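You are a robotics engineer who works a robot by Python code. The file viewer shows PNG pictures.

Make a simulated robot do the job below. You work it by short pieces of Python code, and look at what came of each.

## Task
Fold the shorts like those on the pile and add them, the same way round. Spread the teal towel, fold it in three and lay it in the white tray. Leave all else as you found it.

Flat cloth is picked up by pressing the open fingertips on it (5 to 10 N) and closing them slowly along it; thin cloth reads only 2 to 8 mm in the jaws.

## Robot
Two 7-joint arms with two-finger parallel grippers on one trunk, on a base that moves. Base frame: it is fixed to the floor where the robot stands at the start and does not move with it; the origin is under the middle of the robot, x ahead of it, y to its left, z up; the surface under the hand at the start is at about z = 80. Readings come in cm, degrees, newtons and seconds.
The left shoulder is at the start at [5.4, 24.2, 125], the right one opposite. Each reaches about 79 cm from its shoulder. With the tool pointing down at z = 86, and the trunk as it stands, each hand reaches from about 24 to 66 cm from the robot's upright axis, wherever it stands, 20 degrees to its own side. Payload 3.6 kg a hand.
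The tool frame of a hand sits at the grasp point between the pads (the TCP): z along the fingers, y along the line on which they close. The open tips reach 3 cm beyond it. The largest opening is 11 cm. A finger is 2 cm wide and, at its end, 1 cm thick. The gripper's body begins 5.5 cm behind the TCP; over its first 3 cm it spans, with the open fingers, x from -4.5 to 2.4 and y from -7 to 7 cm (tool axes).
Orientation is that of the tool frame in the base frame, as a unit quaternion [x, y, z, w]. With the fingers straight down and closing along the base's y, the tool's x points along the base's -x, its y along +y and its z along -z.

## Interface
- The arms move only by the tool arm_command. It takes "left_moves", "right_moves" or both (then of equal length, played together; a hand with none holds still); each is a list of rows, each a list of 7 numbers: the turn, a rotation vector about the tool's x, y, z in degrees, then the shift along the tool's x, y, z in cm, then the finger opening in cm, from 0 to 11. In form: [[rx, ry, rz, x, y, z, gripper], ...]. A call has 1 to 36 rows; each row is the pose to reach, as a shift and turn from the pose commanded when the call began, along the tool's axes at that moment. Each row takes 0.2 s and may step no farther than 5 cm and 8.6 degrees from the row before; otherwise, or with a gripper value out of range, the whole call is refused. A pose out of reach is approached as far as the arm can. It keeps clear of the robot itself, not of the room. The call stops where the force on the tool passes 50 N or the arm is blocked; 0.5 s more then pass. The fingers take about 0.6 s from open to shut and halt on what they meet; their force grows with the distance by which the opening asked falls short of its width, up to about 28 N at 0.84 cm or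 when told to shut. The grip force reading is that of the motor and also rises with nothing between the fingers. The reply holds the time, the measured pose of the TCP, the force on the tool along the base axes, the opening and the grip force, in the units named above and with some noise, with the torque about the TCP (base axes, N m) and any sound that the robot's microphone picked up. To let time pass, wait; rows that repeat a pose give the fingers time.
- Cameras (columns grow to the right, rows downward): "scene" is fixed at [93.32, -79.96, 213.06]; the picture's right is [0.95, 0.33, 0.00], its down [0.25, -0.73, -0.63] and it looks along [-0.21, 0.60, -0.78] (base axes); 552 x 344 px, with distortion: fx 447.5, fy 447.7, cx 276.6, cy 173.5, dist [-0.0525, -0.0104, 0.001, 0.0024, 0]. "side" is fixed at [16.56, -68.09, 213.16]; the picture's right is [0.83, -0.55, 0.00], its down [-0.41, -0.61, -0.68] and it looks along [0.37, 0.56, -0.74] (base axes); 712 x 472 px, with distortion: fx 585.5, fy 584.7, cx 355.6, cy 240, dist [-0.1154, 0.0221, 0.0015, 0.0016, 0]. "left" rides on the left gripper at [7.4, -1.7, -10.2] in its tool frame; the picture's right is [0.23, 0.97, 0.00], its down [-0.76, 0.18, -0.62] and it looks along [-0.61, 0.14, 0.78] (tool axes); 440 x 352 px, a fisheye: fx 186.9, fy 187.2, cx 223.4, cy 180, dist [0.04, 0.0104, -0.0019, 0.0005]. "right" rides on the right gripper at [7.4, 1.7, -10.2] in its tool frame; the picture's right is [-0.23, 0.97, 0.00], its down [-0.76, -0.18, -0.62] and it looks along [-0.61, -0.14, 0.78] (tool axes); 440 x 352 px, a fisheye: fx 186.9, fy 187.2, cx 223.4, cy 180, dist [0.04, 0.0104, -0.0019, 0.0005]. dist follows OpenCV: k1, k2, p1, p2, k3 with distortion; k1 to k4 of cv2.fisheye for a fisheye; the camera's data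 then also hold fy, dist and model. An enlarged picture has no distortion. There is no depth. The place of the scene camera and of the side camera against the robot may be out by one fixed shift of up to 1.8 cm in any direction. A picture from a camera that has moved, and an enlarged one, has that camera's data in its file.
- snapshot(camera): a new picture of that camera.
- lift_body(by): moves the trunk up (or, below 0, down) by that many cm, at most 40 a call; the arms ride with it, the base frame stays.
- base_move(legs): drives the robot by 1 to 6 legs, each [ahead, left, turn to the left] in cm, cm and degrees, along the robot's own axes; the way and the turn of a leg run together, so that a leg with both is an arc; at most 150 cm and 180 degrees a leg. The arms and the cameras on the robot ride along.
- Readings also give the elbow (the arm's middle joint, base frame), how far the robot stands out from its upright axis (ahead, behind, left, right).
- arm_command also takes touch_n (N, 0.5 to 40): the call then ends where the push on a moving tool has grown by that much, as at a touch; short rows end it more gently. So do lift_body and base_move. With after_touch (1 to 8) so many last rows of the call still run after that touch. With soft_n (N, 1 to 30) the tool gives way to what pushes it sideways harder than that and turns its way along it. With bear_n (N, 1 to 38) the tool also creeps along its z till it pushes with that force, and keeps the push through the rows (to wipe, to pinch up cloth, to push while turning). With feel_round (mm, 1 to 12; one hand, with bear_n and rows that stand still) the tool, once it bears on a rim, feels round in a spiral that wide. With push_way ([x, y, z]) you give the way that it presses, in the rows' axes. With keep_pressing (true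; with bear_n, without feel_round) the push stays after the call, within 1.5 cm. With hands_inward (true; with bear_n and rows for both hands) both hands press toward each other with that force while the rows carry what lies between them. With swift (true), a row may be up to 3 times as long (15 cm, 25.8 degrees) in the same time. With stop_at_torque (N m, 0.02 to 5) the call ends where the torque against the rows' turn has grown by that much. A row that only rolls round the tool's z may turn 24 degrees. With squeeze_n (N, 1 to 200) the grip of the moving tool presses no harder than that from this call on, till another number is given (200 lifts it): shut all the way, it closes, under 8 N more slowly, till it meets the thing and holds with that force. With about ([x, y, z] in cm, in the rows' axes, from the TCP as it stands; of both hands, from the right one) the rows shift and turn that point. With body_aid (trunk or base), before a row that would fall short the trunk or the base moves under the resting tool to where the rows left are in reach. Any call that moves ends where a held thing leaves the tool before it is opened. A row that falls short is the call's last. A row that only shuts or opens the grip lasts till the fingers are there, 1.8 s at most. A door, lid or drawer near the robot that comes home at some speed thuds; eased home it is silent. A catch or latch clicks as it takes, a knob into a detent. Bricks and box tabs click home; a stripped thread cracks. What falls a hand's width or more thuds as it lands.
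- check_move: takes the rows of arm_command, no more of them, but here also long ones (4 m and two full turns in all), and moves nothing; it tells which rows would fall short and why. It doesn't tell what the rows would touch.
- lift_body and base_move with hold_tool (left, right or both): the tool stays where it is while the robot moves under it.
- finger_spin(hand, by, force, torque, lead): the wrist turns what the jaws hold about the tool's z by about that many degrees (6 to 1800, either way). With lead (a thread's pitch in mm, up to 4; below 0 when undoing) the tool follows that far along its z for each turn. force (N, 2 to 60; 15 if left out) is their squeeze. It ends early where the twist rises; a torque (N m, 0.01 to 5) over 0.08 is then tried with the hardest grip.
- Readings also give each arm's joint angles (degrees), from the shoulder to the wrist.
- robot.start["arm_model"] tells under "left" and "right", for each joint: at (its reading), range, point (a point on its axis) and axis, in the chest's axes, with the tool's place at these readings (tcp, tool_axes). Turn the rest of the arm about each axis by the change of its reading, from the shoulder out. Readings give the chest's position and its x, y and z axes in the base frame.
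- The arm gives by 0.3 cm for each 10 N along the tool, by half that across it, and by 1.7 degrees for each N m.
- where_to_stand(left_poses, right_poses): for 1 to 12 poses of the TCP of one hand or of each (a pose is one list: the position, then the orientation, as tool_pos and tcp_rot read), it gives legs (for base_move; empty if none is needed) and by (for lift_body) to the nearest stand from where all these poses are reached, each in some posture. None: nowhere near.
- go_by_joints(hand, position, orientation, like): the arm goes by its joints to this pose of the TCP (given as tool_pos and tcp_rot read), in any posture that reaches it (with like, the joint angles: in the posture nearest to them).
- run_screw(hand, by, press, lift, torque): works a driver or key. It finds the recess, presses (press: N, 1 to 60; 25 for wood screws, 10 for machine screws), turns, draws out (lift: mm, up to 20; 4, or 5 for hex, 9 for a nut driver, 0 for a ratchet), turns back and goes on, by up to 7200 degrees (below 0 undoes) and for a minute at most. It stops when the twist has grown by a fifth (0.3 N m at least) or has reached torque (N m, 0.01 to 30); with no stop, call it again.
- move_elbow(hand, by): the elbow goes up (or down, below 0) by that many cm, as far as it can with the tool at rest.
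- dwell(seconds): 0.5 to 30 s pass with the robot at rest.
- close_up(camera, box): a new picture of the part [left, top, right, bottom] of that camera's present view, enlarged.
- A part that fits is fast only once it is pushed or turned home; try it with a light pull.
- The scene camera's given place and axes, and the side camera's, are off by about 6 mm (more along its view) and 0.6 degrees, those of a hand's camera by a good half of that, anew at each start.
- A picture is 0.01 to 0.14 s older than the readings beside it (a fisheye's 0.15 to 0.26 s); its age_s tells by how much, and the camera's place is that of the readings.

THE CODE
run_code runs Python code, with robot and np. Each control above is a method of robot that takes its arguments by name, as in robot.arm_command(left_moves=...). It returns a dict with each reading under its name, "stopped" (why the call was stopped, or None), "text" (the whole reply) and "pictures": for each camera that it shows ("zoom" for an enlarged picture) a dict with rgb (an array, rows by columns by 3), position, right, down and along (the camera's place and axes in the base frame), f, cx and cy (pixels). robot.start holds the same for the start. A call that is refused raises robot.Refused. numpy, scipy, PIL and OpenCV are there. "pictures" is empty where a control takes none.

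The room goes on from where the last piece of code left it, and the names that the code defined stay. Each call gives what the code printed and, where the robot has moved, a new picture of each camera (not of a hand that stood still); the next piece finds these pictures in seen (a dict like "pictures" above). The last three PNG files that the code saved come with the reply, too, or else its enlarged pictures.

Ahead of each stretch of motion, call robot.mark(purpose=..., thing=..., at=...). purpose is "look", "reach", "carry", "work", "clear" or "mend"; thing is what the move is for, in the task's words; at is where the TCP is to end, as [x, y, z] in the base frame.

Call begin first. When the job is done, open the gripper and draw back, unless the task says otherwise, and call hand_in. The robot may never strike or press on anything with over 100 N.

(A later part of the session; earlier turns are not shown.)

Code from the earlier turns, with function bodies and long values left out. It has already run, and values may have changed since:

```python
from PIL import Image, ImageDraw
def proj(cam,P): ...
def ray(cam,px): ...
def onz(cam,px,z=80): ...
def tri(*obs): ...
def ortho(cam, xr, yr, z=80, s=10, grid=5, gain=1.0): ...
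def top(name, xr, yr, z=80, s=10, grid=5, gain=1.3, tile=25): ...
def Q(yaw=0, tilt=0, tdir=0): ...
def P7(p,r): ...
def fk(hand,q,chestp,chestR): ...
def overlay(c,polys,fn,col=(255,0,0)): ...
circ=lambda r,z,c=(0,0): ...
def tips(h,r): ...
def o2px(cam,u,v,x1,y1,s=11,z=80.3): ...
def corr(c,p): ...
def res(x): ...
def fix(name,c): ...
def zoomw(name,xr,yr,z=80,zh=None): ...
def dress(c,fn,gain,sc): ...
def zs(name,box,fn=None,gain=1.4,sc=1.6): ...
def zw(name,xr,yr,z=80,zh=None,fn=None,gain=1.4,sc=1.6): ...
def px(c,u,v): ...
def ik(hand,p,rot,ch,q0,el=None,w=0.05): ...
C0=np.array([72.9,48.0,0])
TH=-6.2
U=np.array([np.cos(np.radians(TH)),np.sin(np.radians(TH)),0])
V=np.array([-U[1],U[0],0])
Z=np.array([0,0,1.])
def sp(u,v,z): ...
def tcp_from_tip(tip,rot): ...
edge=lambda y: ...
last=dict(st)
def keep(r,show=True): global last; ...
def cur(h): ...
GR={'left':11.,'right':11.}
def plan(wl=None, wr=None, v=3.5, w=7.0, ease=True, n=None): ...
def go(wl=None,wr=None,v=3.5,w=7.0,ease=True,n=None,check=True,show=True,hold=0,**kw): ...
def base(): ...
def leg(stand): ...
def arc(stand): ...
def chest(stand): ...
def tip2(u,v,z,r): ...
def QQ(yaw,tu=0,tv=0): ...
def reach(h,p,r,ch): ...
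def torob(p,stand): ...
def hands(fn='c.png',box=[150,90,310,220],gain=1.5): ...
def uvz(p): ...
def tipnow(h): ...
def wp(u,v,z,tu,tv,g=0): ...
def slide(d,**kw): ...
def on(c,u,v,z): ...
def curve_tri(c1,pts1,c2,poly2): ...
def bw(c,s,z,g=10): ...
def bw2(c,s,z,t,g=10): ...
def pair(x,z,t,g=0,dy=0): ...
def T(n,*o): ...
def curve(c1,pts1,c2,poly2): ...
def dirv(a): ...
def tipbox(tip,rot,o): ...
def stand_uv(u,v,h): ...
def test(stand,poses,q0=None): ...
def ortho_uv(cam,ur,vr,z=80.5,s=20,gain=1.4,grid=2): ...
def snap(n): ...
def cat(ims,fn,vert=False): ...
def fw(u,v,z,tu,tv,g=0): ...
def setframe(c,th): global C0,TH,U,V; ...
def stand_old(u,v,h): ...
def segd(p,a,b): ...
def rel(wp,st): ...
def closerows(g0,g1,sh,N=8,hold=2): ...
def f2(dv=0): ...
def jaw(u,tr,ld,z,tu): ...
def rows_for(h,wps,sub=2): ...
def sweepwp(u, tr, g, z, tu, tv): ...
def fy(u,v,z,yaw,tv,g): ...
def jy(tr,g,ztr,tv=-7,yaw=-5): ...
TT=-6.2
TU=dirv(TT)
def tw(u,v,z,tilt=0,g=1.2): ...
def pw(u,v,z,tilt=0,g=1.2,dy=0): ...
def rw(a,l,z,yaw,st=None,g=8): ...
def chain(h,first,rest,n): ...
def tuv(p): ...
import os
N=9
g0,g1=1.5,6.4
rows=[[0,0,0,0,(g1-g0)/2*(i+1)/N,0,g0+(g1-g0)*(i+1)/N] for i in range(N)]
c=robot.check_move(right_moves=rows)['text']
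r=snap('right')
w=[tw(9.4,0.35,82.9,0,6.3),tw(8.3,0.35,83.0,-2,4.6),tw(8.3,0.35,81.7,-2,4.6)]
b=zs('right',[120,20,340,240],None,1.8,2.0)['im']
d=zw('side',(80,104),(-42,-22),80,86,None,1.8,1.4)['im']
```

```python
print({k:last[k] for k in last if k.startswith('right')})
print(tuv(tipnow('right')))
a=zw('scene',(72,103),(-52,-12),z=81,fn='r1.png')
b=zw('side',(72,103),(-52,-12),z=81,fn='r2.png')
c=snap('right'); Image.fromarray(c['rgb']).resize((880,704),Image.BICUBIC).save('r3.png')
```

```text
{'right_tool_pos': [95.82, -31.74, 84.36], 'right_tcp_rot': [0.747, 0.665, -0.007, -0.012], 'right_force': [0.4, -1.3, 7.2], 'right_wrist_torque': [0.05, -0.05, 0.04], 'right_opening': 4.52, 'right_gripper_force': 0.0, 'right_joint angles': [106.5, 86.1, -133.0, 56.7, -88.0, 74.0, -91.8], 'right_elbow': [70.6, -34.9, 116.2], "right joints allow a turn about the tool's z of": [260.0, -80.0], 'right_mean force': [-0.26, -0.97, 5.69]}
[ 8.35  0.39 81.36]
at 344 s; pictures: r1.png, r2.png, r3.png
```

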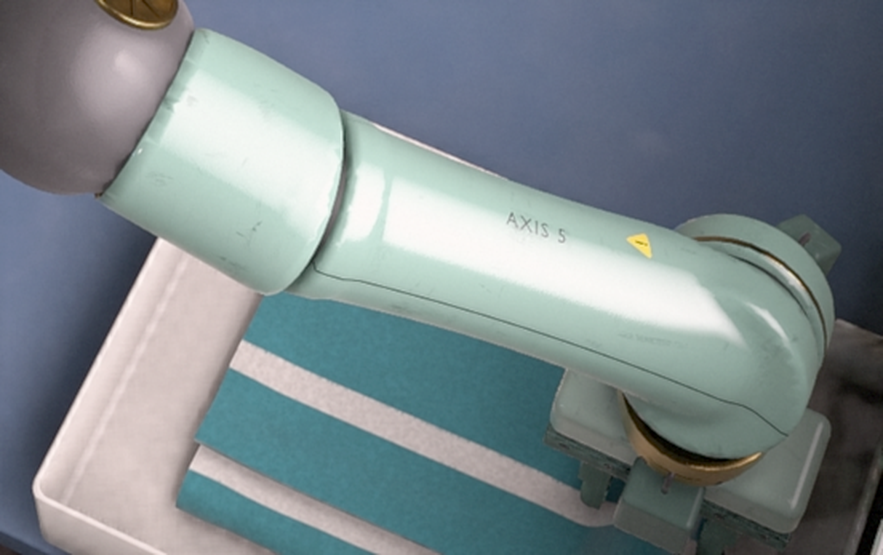

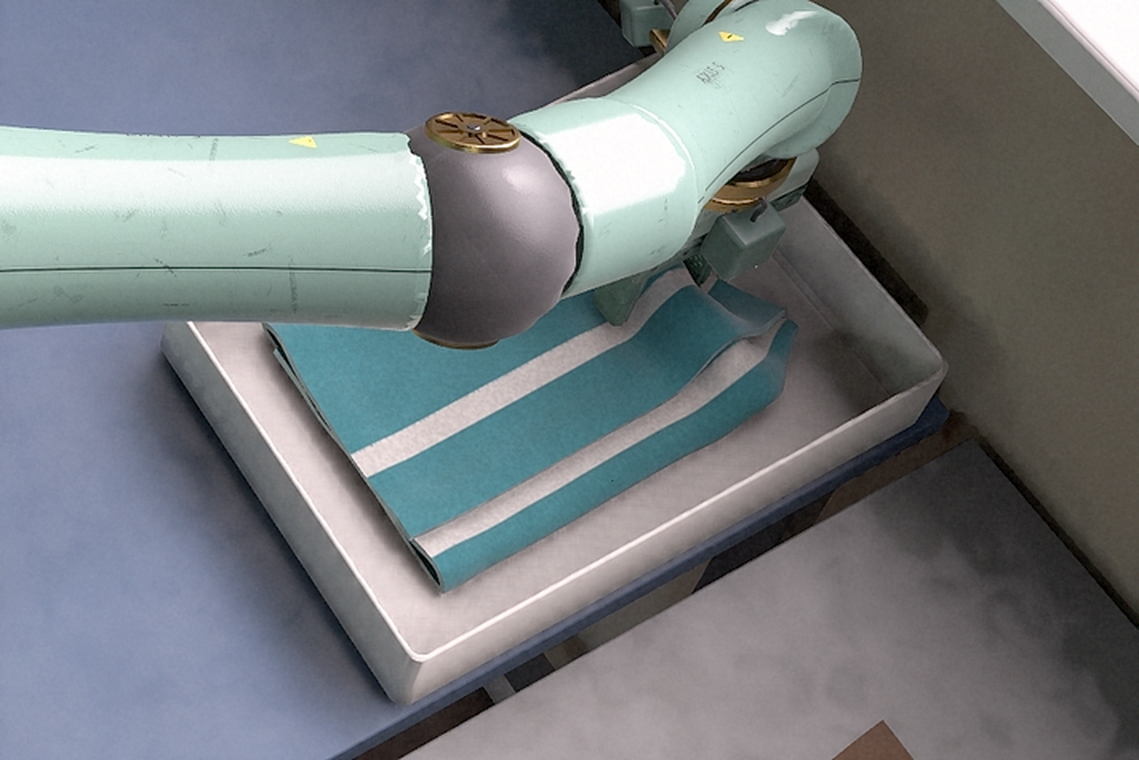

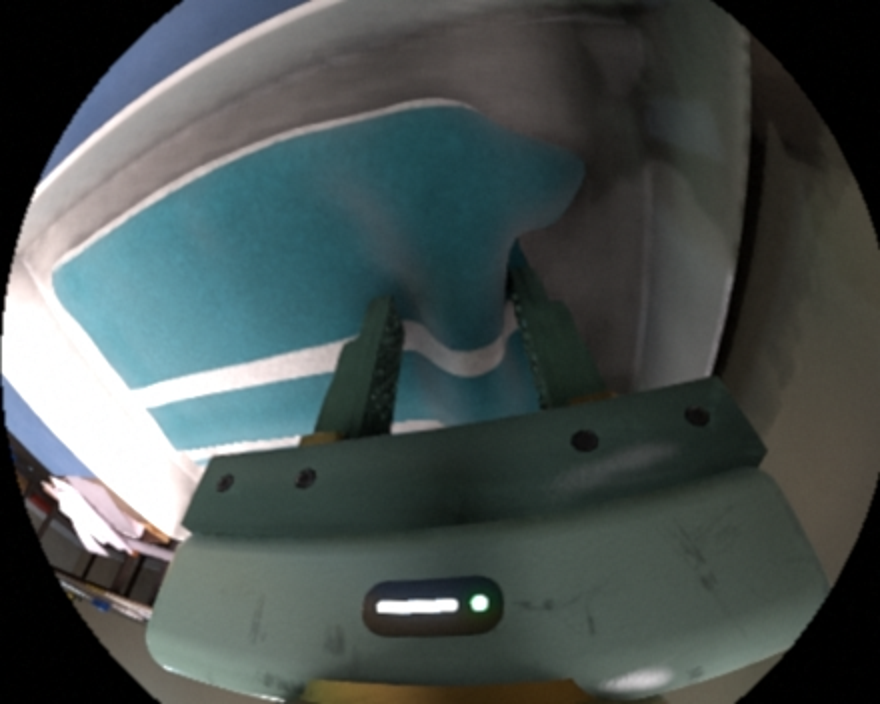

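```python
a=zs('right',[200,60,320,200],fn='r4.png',gain=1.7,sc=1.6)
b=zw('side',(90,102),(-42,-22),z=81,fn='r5.png',gain=1.7)
```

```text
at 344 s; pictures: r4.png, r5.png
```

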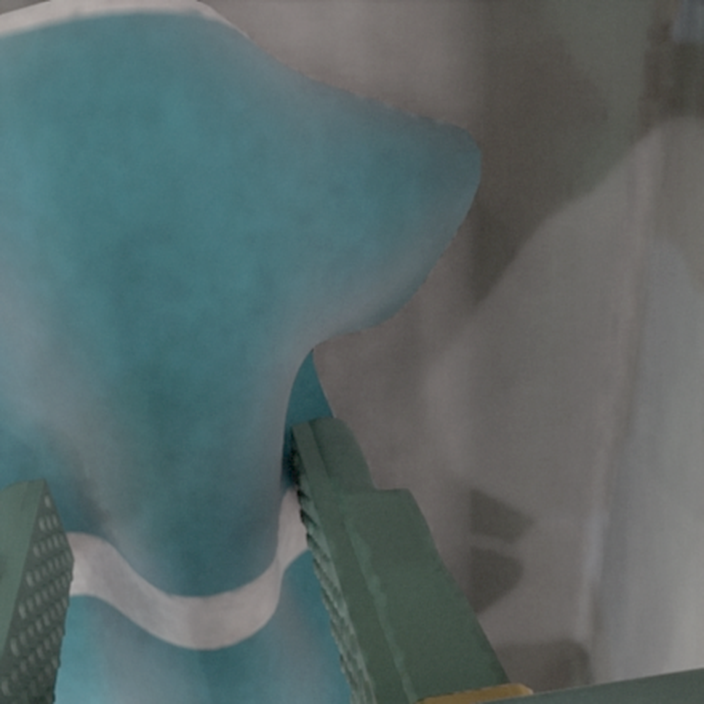

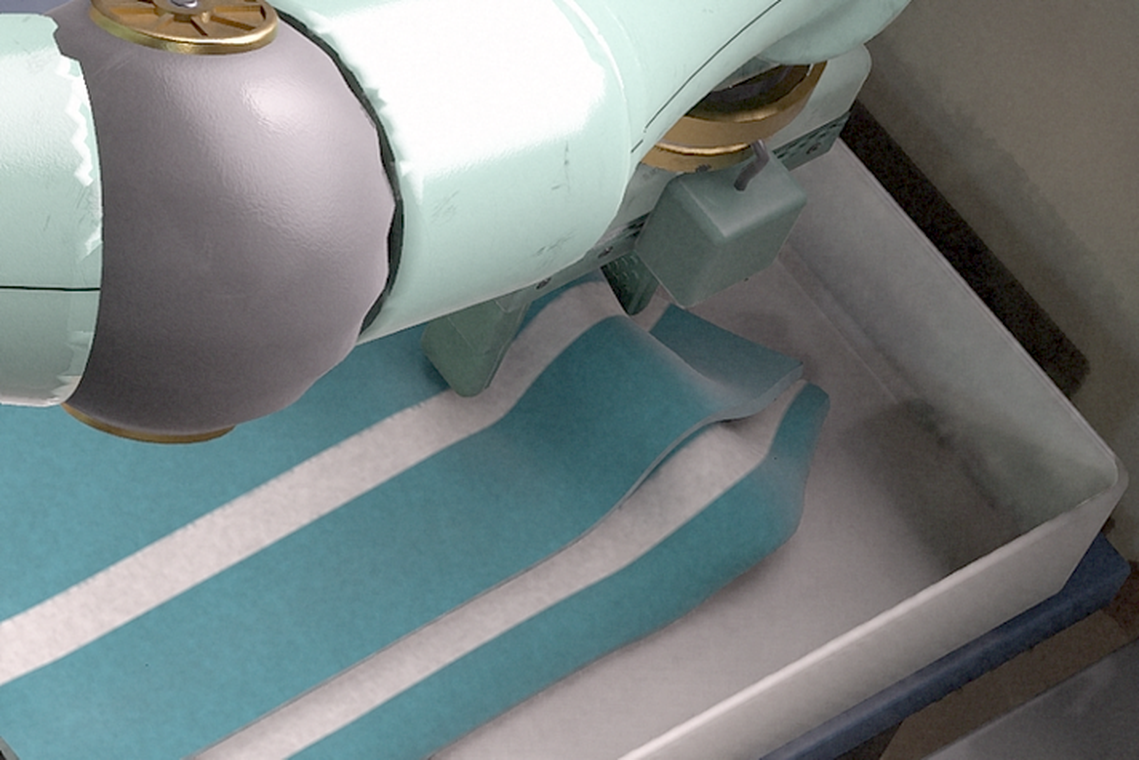

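```python
N=8
rows=[[min(1,(i+1)/3)*1.0,0,0,0,1.2*(i+1)/N,0,4.6+(7.0-4.6)*(i+1)/N] for i in range(N)]
rows=[[0,0,0,0,0,0,4.6]]*2+rows+[rows[-1]]
print(robot.check_move(right_moves=rows)['text'])
robot.mark(purpose='work',thing='teal towel: smooth its end flat in the tray',at=list(map(float,cur('right')[0]+1.2*TU)))
r=keep(robot.arm_command(right_moves=rows,bear_n=9)); GR['right']=7.0
print(tuv(tipnow('right')),last['right_wrist_torque'])
a=zs('right',[140,20,340,220],fn='r4.png',gain=1.7,sc=1.3)
b=zw('side',(88,102),(-42,-22),z=81,fn='r5.png',gain=1.7,sc=1.3)
```

```text
every row is in reach
t 346.0 stopped: None base [21.33, -7.05, 48.1] chest [25.25, -2.71, 117.92]
  left [47.5, 19.39, 97.0] F [-1.6, -0.3, 2.1] open 8.06 gf 0.0 elb [27.19, 39.9, 113.9] q [91.6, 10.9, -86.1, 110.4, 122.8, -116.1, 87.8]
  right [96.95, -31.82, 84.21] F [-3.3, -0.2, 9.7] open 7.0 gf 0.0 elb [71.89, -32.71, 115.9] q [101.3, 81.2, -133.5, 48.5, -79.6, 74.7, -97.6]
   ["right joints allow a turn about the tool's z of: [270.0, -70.0]"]
[ 9.42  0.43 81.21] [0.04, -0.02, 0.01]
at 346 s; pictures: scene, right, side, r4.png, r5.png
```

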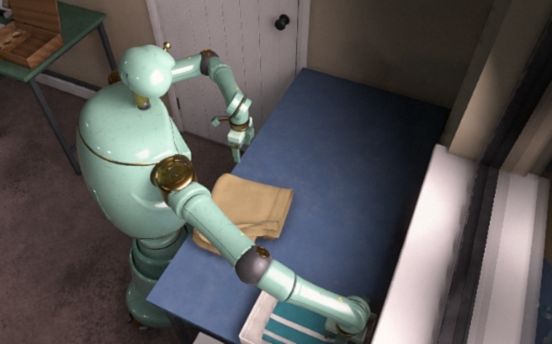

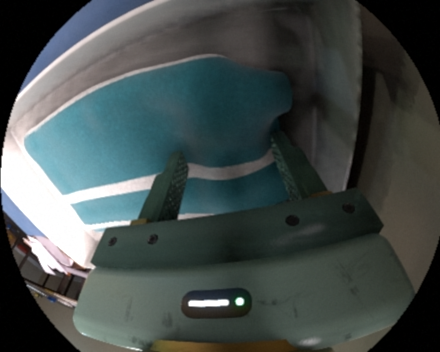

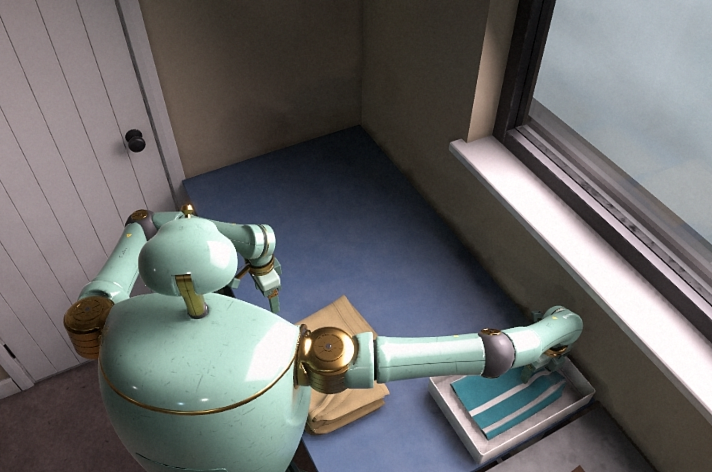

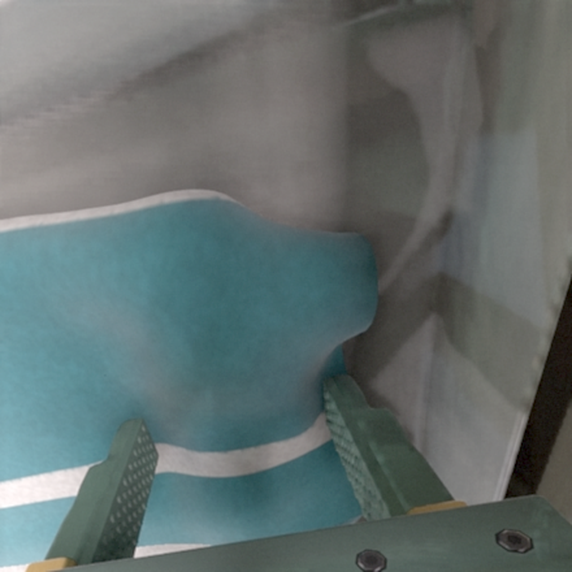

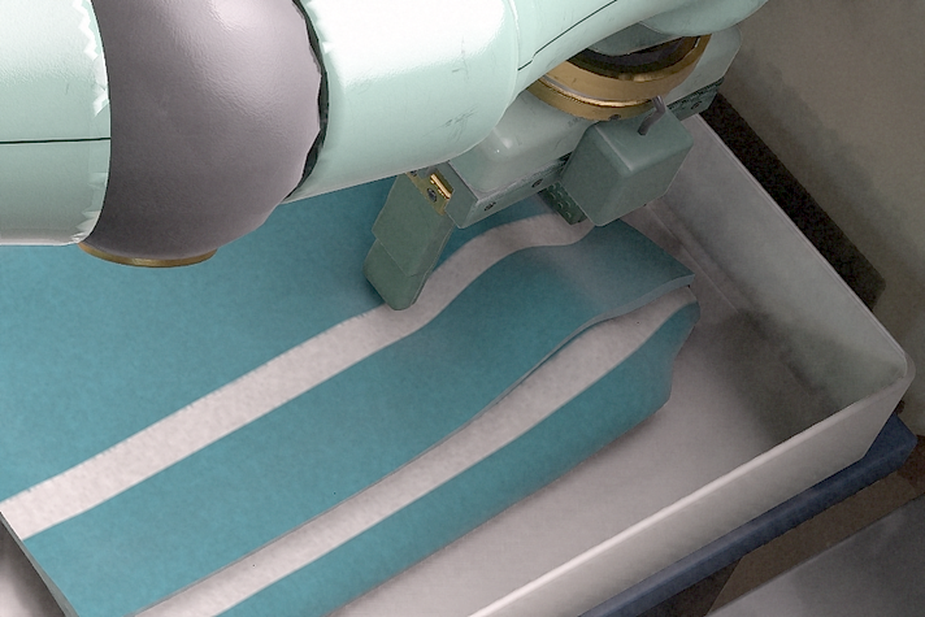

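```python
rows=closerows(7.0,8.0,0.5,4,1)
print(robot.check_move(right_moves=rows)['text'])
robot.mark(purpose='work',thing='teal towel: smooth its end flat in the tray',at=list(map(float,cur('right')[0]+0.5*TU)))
r=keep(robot.arm_command(right_moves=rows,bear_n=9)); GR['right']=8.0
print(tuv(tipnow('right')),last['right_wrist_torque'])
a=zs('right',[140,20,340,220],fn='r4.png',gain=1.7,sc=1.3)
b=zw('side',(88,102),(-42,-22),z=81,fn='r5.png',gain=1.7,sc=1.3)
```

```text
every row is in reach
t 347.9 stopped: None base [21.33, -7.05, 48.1] chest [25.26, -2.72, 117.92]
  left [47.51, 19.39, 97.0] F [-1.2, -0.2, 1.2] open 8.06 gf 0.1 elb [27.19, 39.9, 113.9] q [91.7, 10.9, -86.1, 110.4, 122.8, -116.1, 87.8]
  right [97.53, -31.89, 84.18] F [-2.2, 0.5, 8.2] open 8.02 gf 0.1 elb [72.31, -31.91, 115.59] q [99.0, 79.3, -133.2, 45.1, -76.8, 75.1, -100.2]
   ["right joints allow a turn about the tool's z of: [270.0, -70.0]"]
[10.    0.42 81.18] [0.04, -0.03, 0.02]
at 348 s; pictures: scene, right, side, r4.png, r5.png
```

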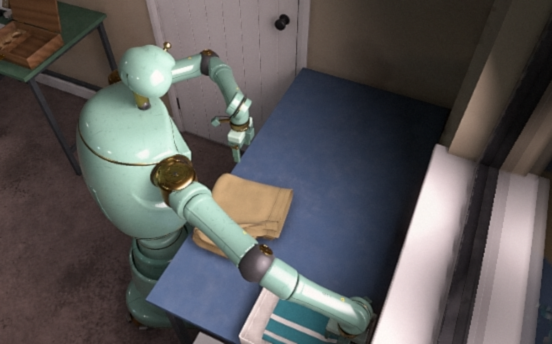

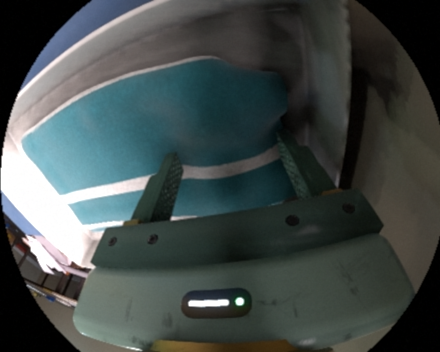

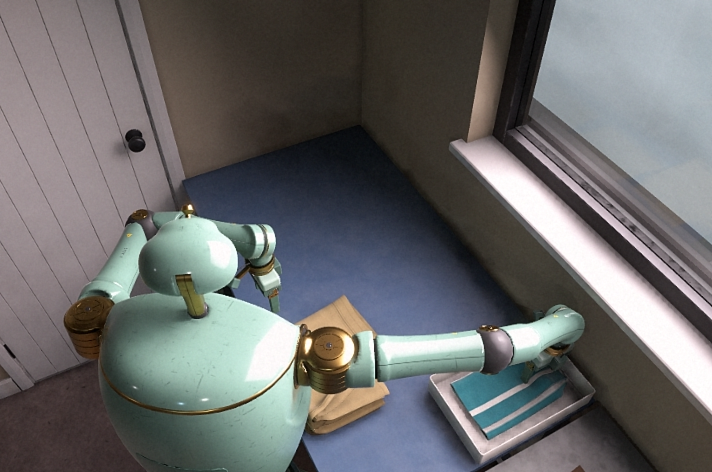

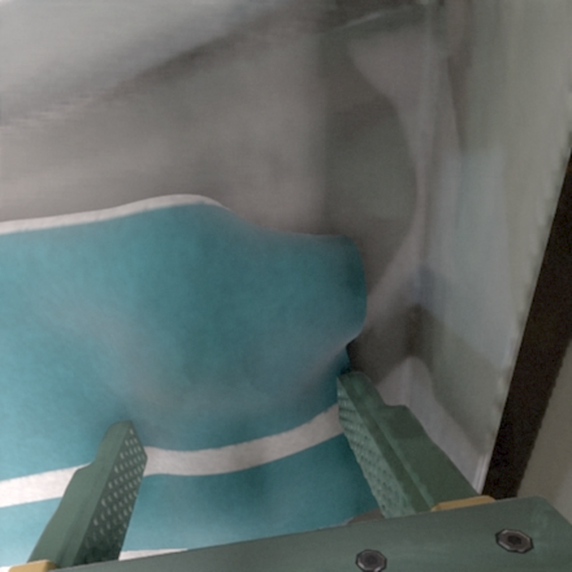

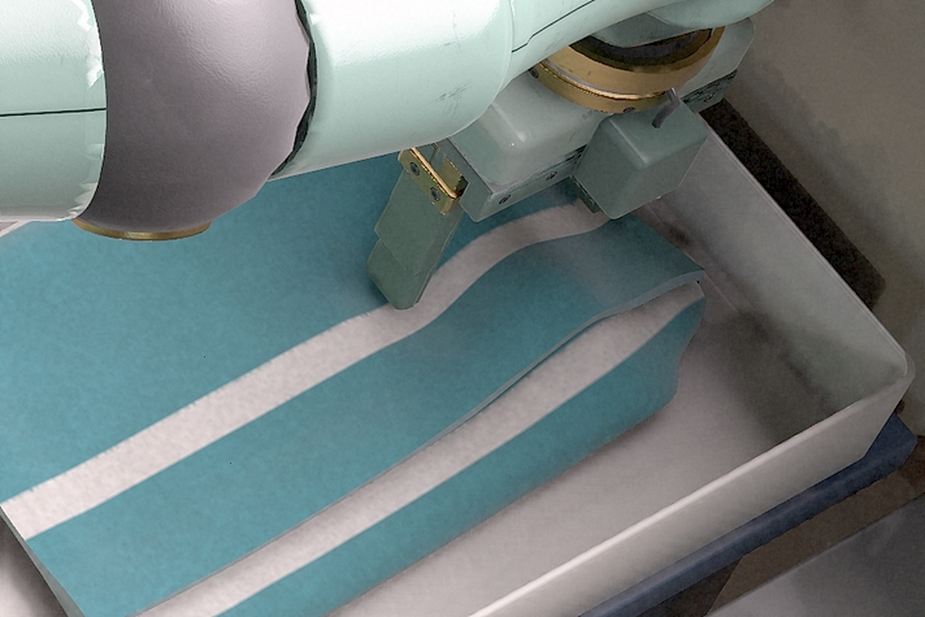

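```python
wps=[tw(10.0,0.4,83.8,-3,8.0), tw(7.0,0.4,88,-1,8.0), tw(2.0,0.4,91,0,8.0)]
robot.mark(purpose='clear',thing='teal towel',at=list(map(float,wps[-1][0])))
r=go(None,wps,v=2.5)
print(tuv(tipnow('right')))
a=zs('right',[150,20,400,260],fn='r4.png',gain=1.7,sc=1.3)
b=zw('side',(84,102),(-44,-20),z=81,fn='r5.png',gain=1.7,sc=1.3)
c=zw('scene',(86,104),(-44,-20),z=81,fn='r6.png',gain=1.7,sc=1.3)
```

```text
t 349.9 stopped: None base [21.33, -7.05, 48.1] chest [25.39, -2.75, 117.87]
  left [47.61, 19.36, 97.0] F [-1.6, -0.4, 1.4] open 8.06 gf 0.1 elb [27.19, 39.9, 113.9] q [91.7, 10.9, -86.1, 110.5, 122.9, -116.1, 87.9]
  right [89.41, -31.02, 93.66] F [-0.8, -0.6, 0.4] open 8.06 gf 0.0 elb [62.98, -42.82, 115.41] q [111.0, 107.6, -106.4, 88.8, -125.7, 102.6, -85.8]
   ["right joints allow a turn about the tool's z of: [280.0, -90.0]"]
[ 1.98  0.39 90.66]
at 350 s; pictures: scene, right, side, r4.png, r5.png, r6.png
```

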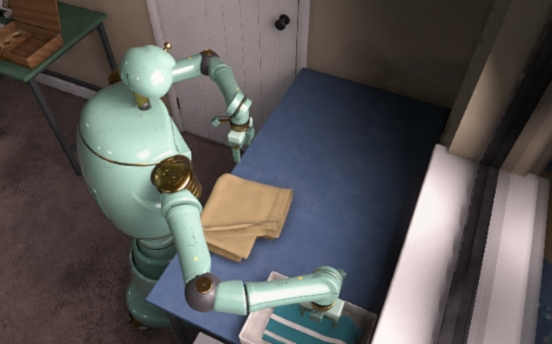

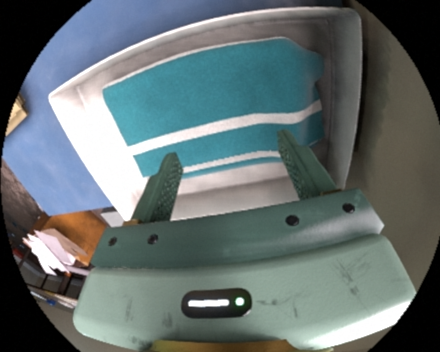

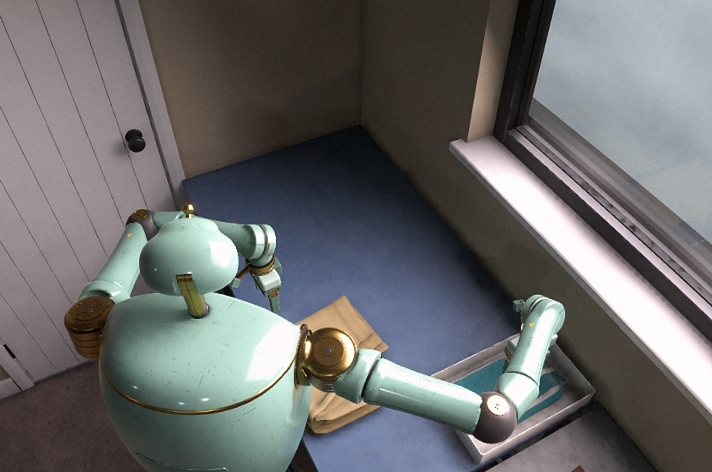

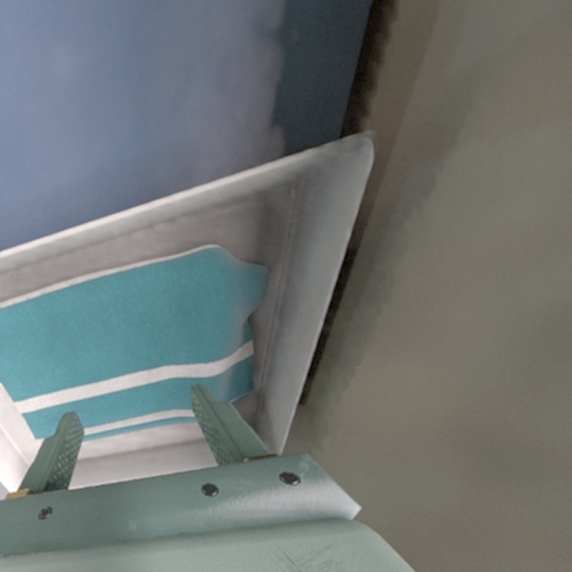

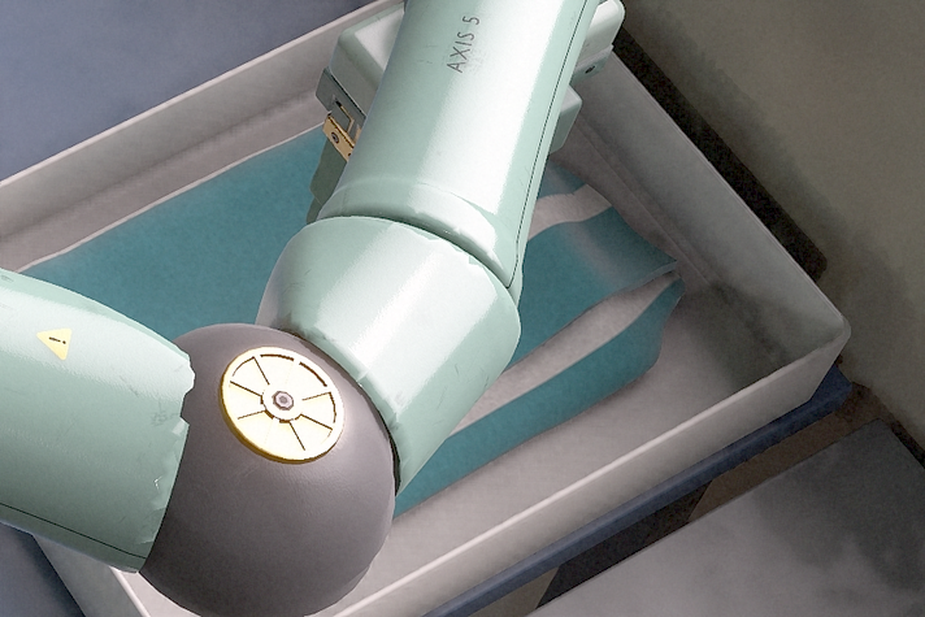

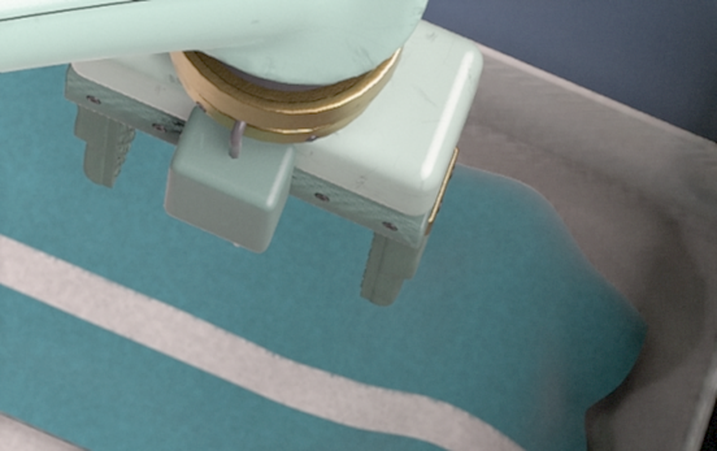

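```python
cz=fix('right',robot.close_up(camera='right',box=[250,20,350,170])['pictures']['zoom'])
cr=snap('right')
cs=zoomw('side',(92,102),(-42,-22),81,None)
cc=zoomw('scene',(90,104),(-44,-20),81,None)
ims=[ortho_uv(c,(2,18),(-12,12),z=81.3,s=22,gain=1.8) for c in (cz,cs,cc)]
cat(ims,'r1.png')
dress(cz,'r2.png',1.9,1.6); dress(cs,'r3.png',1.8,1.6)
```

```text
at 350 s; pictures: r1.png, r2.png, r3.png
```

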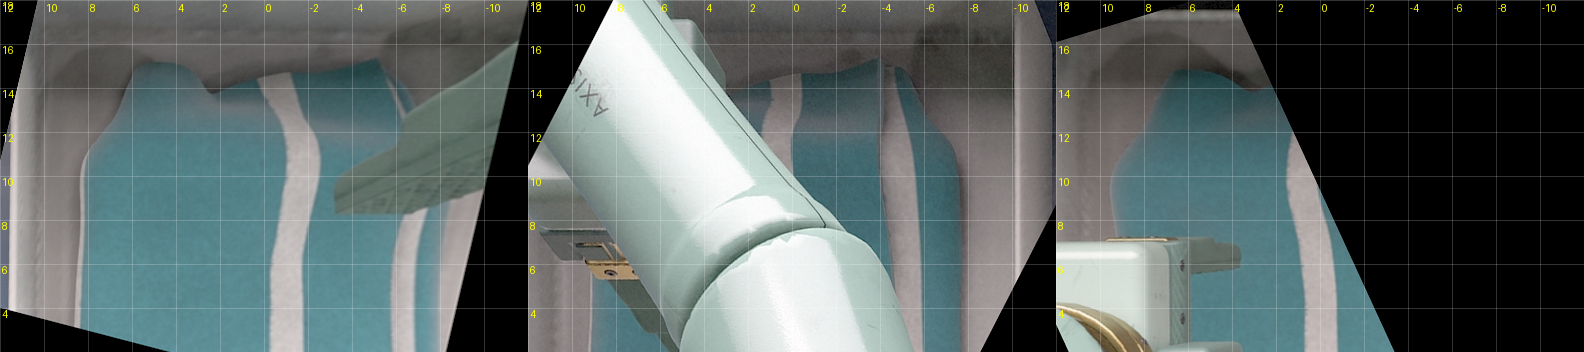

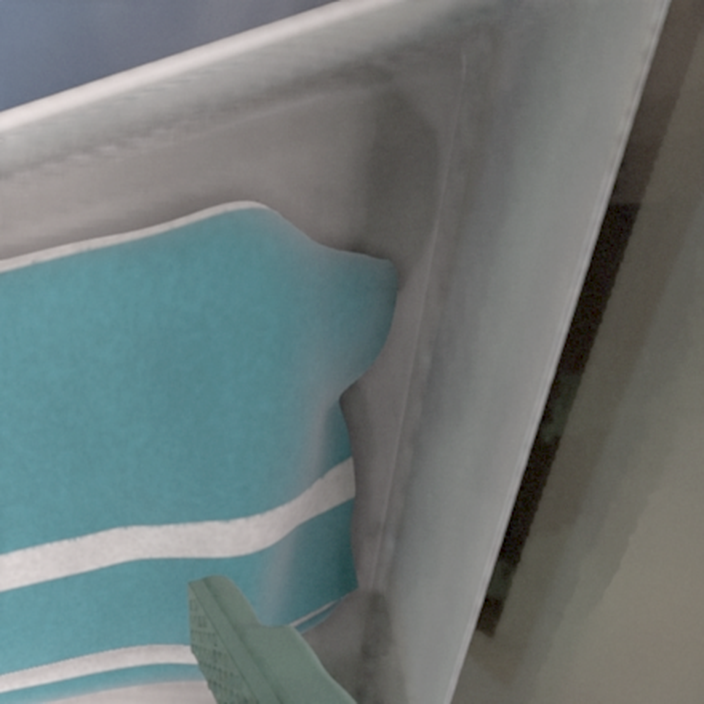

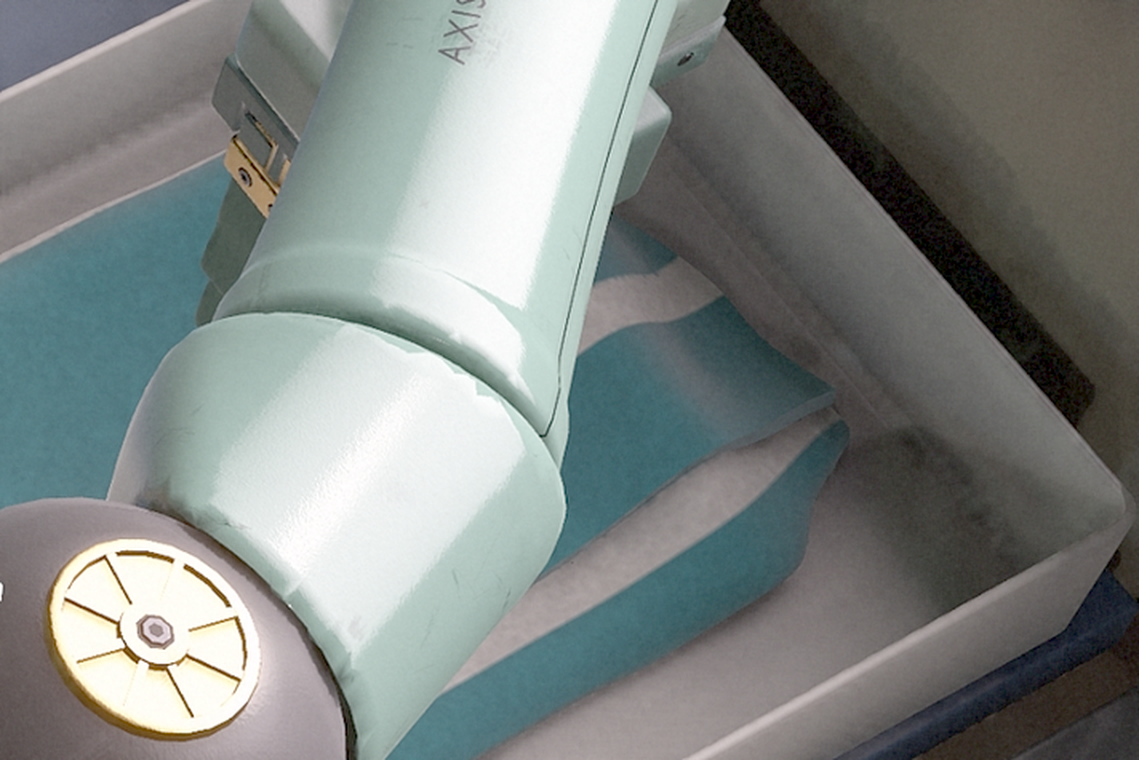

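```python
print(TH,TT,C0,U,V)
im=ortho_uv(snap('right'),(-18,18),(-13,13),z=81.3,s=22,gain=1.5); im.save('r1.png')
for tu in (10,15,20,25):
    wps=[fw(8,0.2,88,tu,0,4.6),fw(13.8,0.2,85,tu,0,4.6),fw(13.8,0.2,81.0,tu,0,4.6)]
    m=plan(None,wps)
    print(tu,len(m['right_moves']),robot.check_move(**m)['text'])
```

```text
-6.2 -6.2 [ 87.4 -31.2   0. ] [ 0.99415096 -0.10799936  0.        ] [0.10799936 0.99415096 0.        ]
10 21 right hand would fall short: row 17, 18, 19, 20, 21 (row 17: joint 7 at its end (1 is at the shoulder); short by 0.9 cm and 0.0 degrees; another posture of the arm reaches the last pose; with body_aid the robot looks for a place from which the rows are in reach)
15 22 every row is in reach
20 22 every row is in reach
25 22 every row is in reach
at 350 s; pictures: scene, side, r1.png
```

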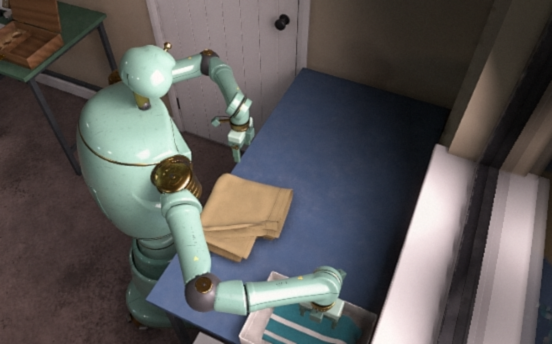

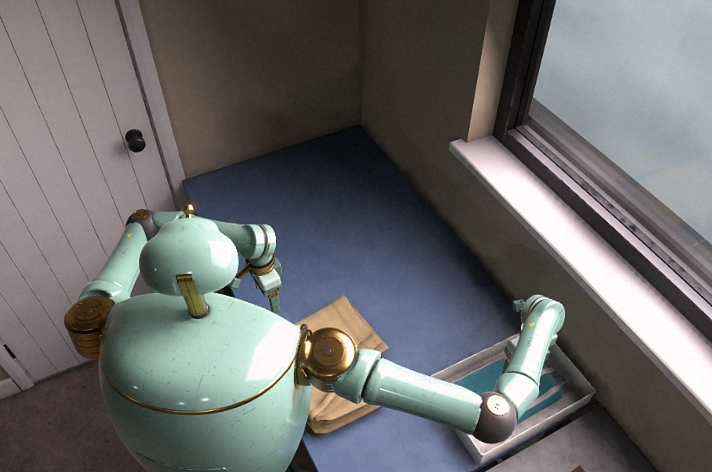

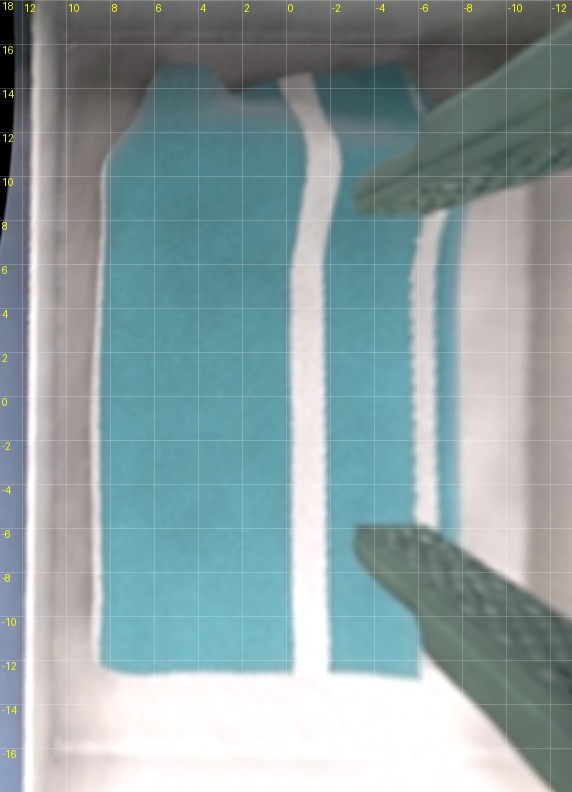

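```python
wps=[fw(11.5,0.2,87.0,15,0,4.8)]
robot.mark(purpose='mend',thing='teal towel: curled corners at its far end',at=list(map(float,wps[-1][0])))
r=go(None,wps,v=3.5,w=8)
print(tuv(tipnow('right')))
cz=fix('right',robot.close_up(camera='right',box=[110,60,340,230])['pictures']['zoom'])
cs=zoomw('side',(92,102),(-42,-22),81,None)
cc=zoomw('scene',(90,104),(-44,-20),81,None)
cat([ortho_uv(c,(2,18),(-12,12),z=81.3,s=22,gain=1.8) for c in (cz,cs,cc)],'r1.png')
dress(cz,'r2.png',1.9,1.6); dress(cs,'r3.png',1.8,1.4)
```

```text
t 353.3 stopped: None base [21.33, -7.05, 48.1] chest [25.41, -2.71, 117.64]
  left [47.61, 19.36, 97.0] F [-1.0, -0.3, 2.0] open 8.06 gf 0.0 elb [27.3, 40.0, 113.81] q [92.2, 10.9, -86.0, 110.7, 123.3, -116.2, 88.1]
  right [98.17, -32.19, 89.91] F [-0.6, 0.0, 0.3] open 4.83 gf 0.2 elb [66.71, -39.7, 116.38] q [99.8, 98.4, -108.1, 73.9, -112.9, 71.0, -167.6]
   ["right joints allow a turn about the tool's z of: [340.0, 0.0]"]
[11.58  0.18 87.01]
at 353 s; pictures: scene, right, side, r1.png, r2.png, r3.png
```

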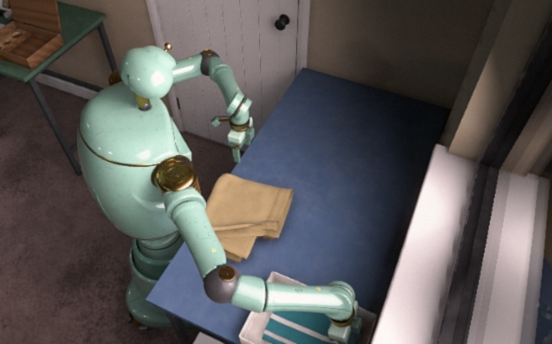

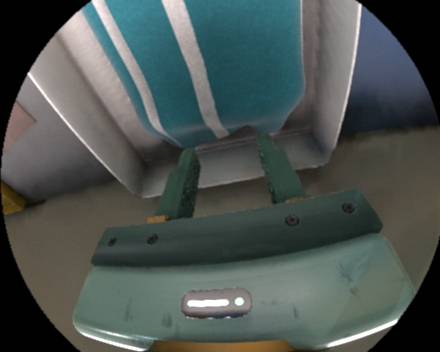

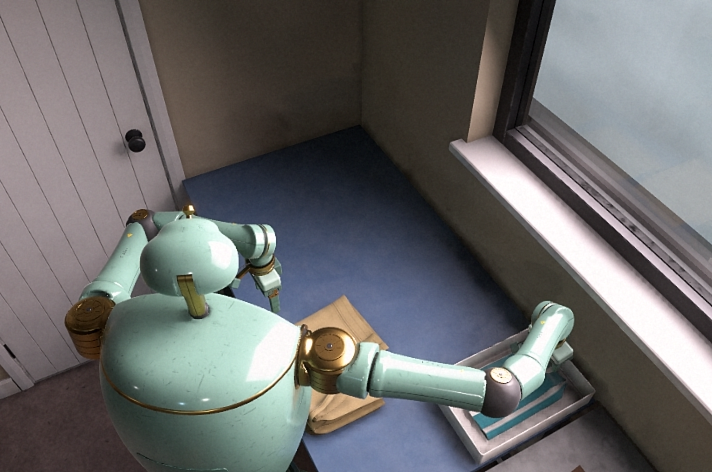

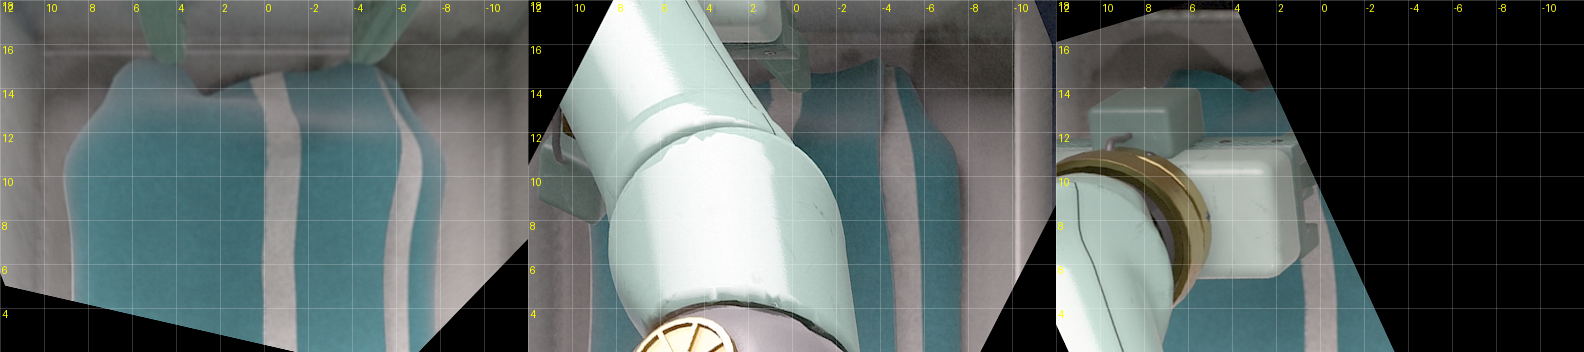

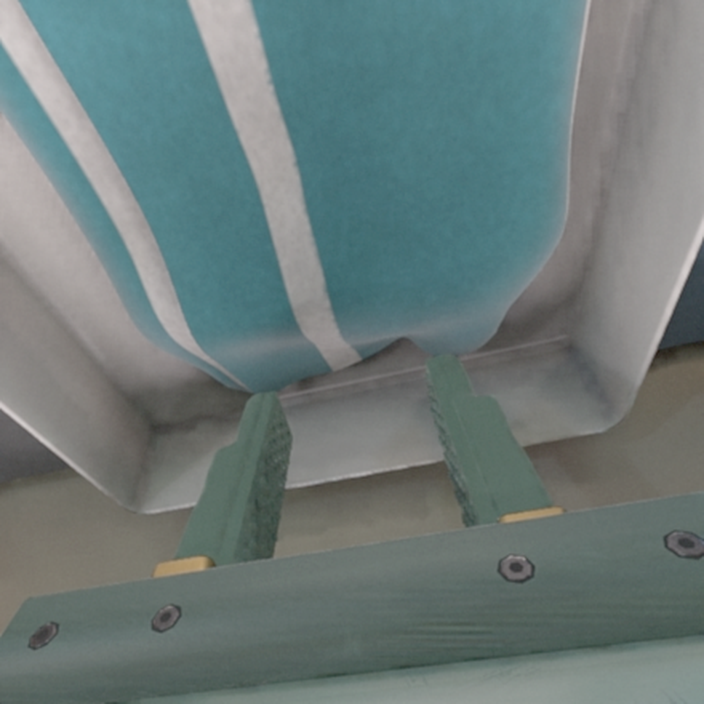

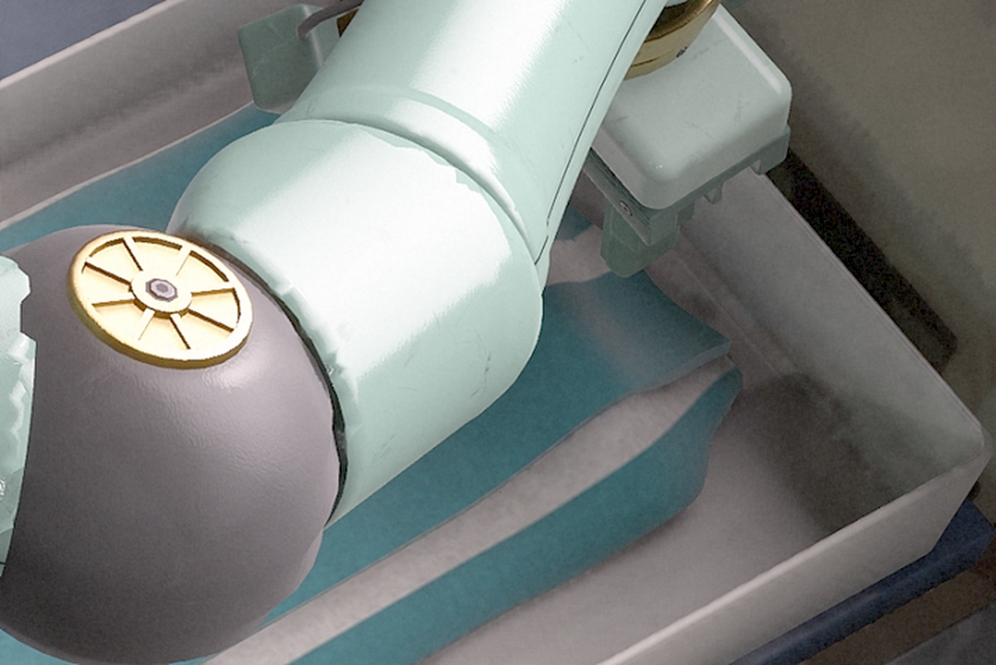

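```python
wps=[fw(13.2,0.2,84.5,15,0,4.6),fw(13.3,0.2,82.2,15,0,4.6)]
robot.mark(purpose='mend',thing='teal towel: curled corners at its far end',at=list(map(float,fw(13.3,0.2,81.4,15,0,4.6)[0])))
r=go(None,wps,v=2.0)
if r is not None and not r['stopped']:
    rr=cur('right')[1]; pw=[float(x) for x in rr.inv().apply(-Z)]
    r=keep(robot.arm_command(right_moves=[[0,0,0,0,0,0,4.6]]*4,bear_n=7,push_way=pw))
print(tuv(tipnow('right')),last['right_wrist_torque'])
cz=fix('right',robot.close_up(camera='right',box=[90,60,360,250])['pictures']['zoom'])
cs=zoomw('side',(92,102),(-42,-22),81,None)
dress(cz,'r2.png',1.9,1.6); dress(cs,'r3.png',1.8,1.4)
```

```text
t 354.6 stopped: None base [21.33, -7.05, 48.1] chest [25.42, -2.69, 117.64]
  left [47.62, 19.37, 96.99] F [-1.7, -0.2, 1.7] open 8.06 gf 0.1 elb [27.3, 40.0, 113.81] q [92.2, 10.9, -86.0, 110.7, 123.3, -116.2, 88.1]
  right [99.81, -32.32, 85.13] F [-0.8, 0.1, 1.0] open 4.56 gf 0.0 elb [69.1, -36.91, 115.9] q [94.6, 91.1, -115.9, 64.0, -98.6, 57.4, -167.5]
   ["right joints allow a turn about the tool's z of: [340.0, 0.0]"]
t 355.8 stopped: None base [21.33, -7.05, 48.1] chest [25.4, -2.69, 117.64]
  left [47.6, 19.37, 96.99] F [-1.4, 0.0, 1.5] open 8.06 gf 0.0 elb [27.3, 40.0, 113.81] q [92.2, 10.9, -86.0, 110.6, 123.3, -116.2, 88.1]
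  right [99.84, -32.39, 84.63] F [-1.0, -0.2, 1.4] open 4.56 gf 0.1 elb [69.3, -36.7, 115.8] q [93.8, 90.6, -116.5, 63.4, -97.1, 56.1, -167.4]
   ["right joints allow a turn about the tool's z of: [340.0, 0.0]"]
[13.29  0.17 81.74] [0.01, -0.13, 0.03]
at 356 s; pictures: scene, right, side, r2.png, r3.png
```

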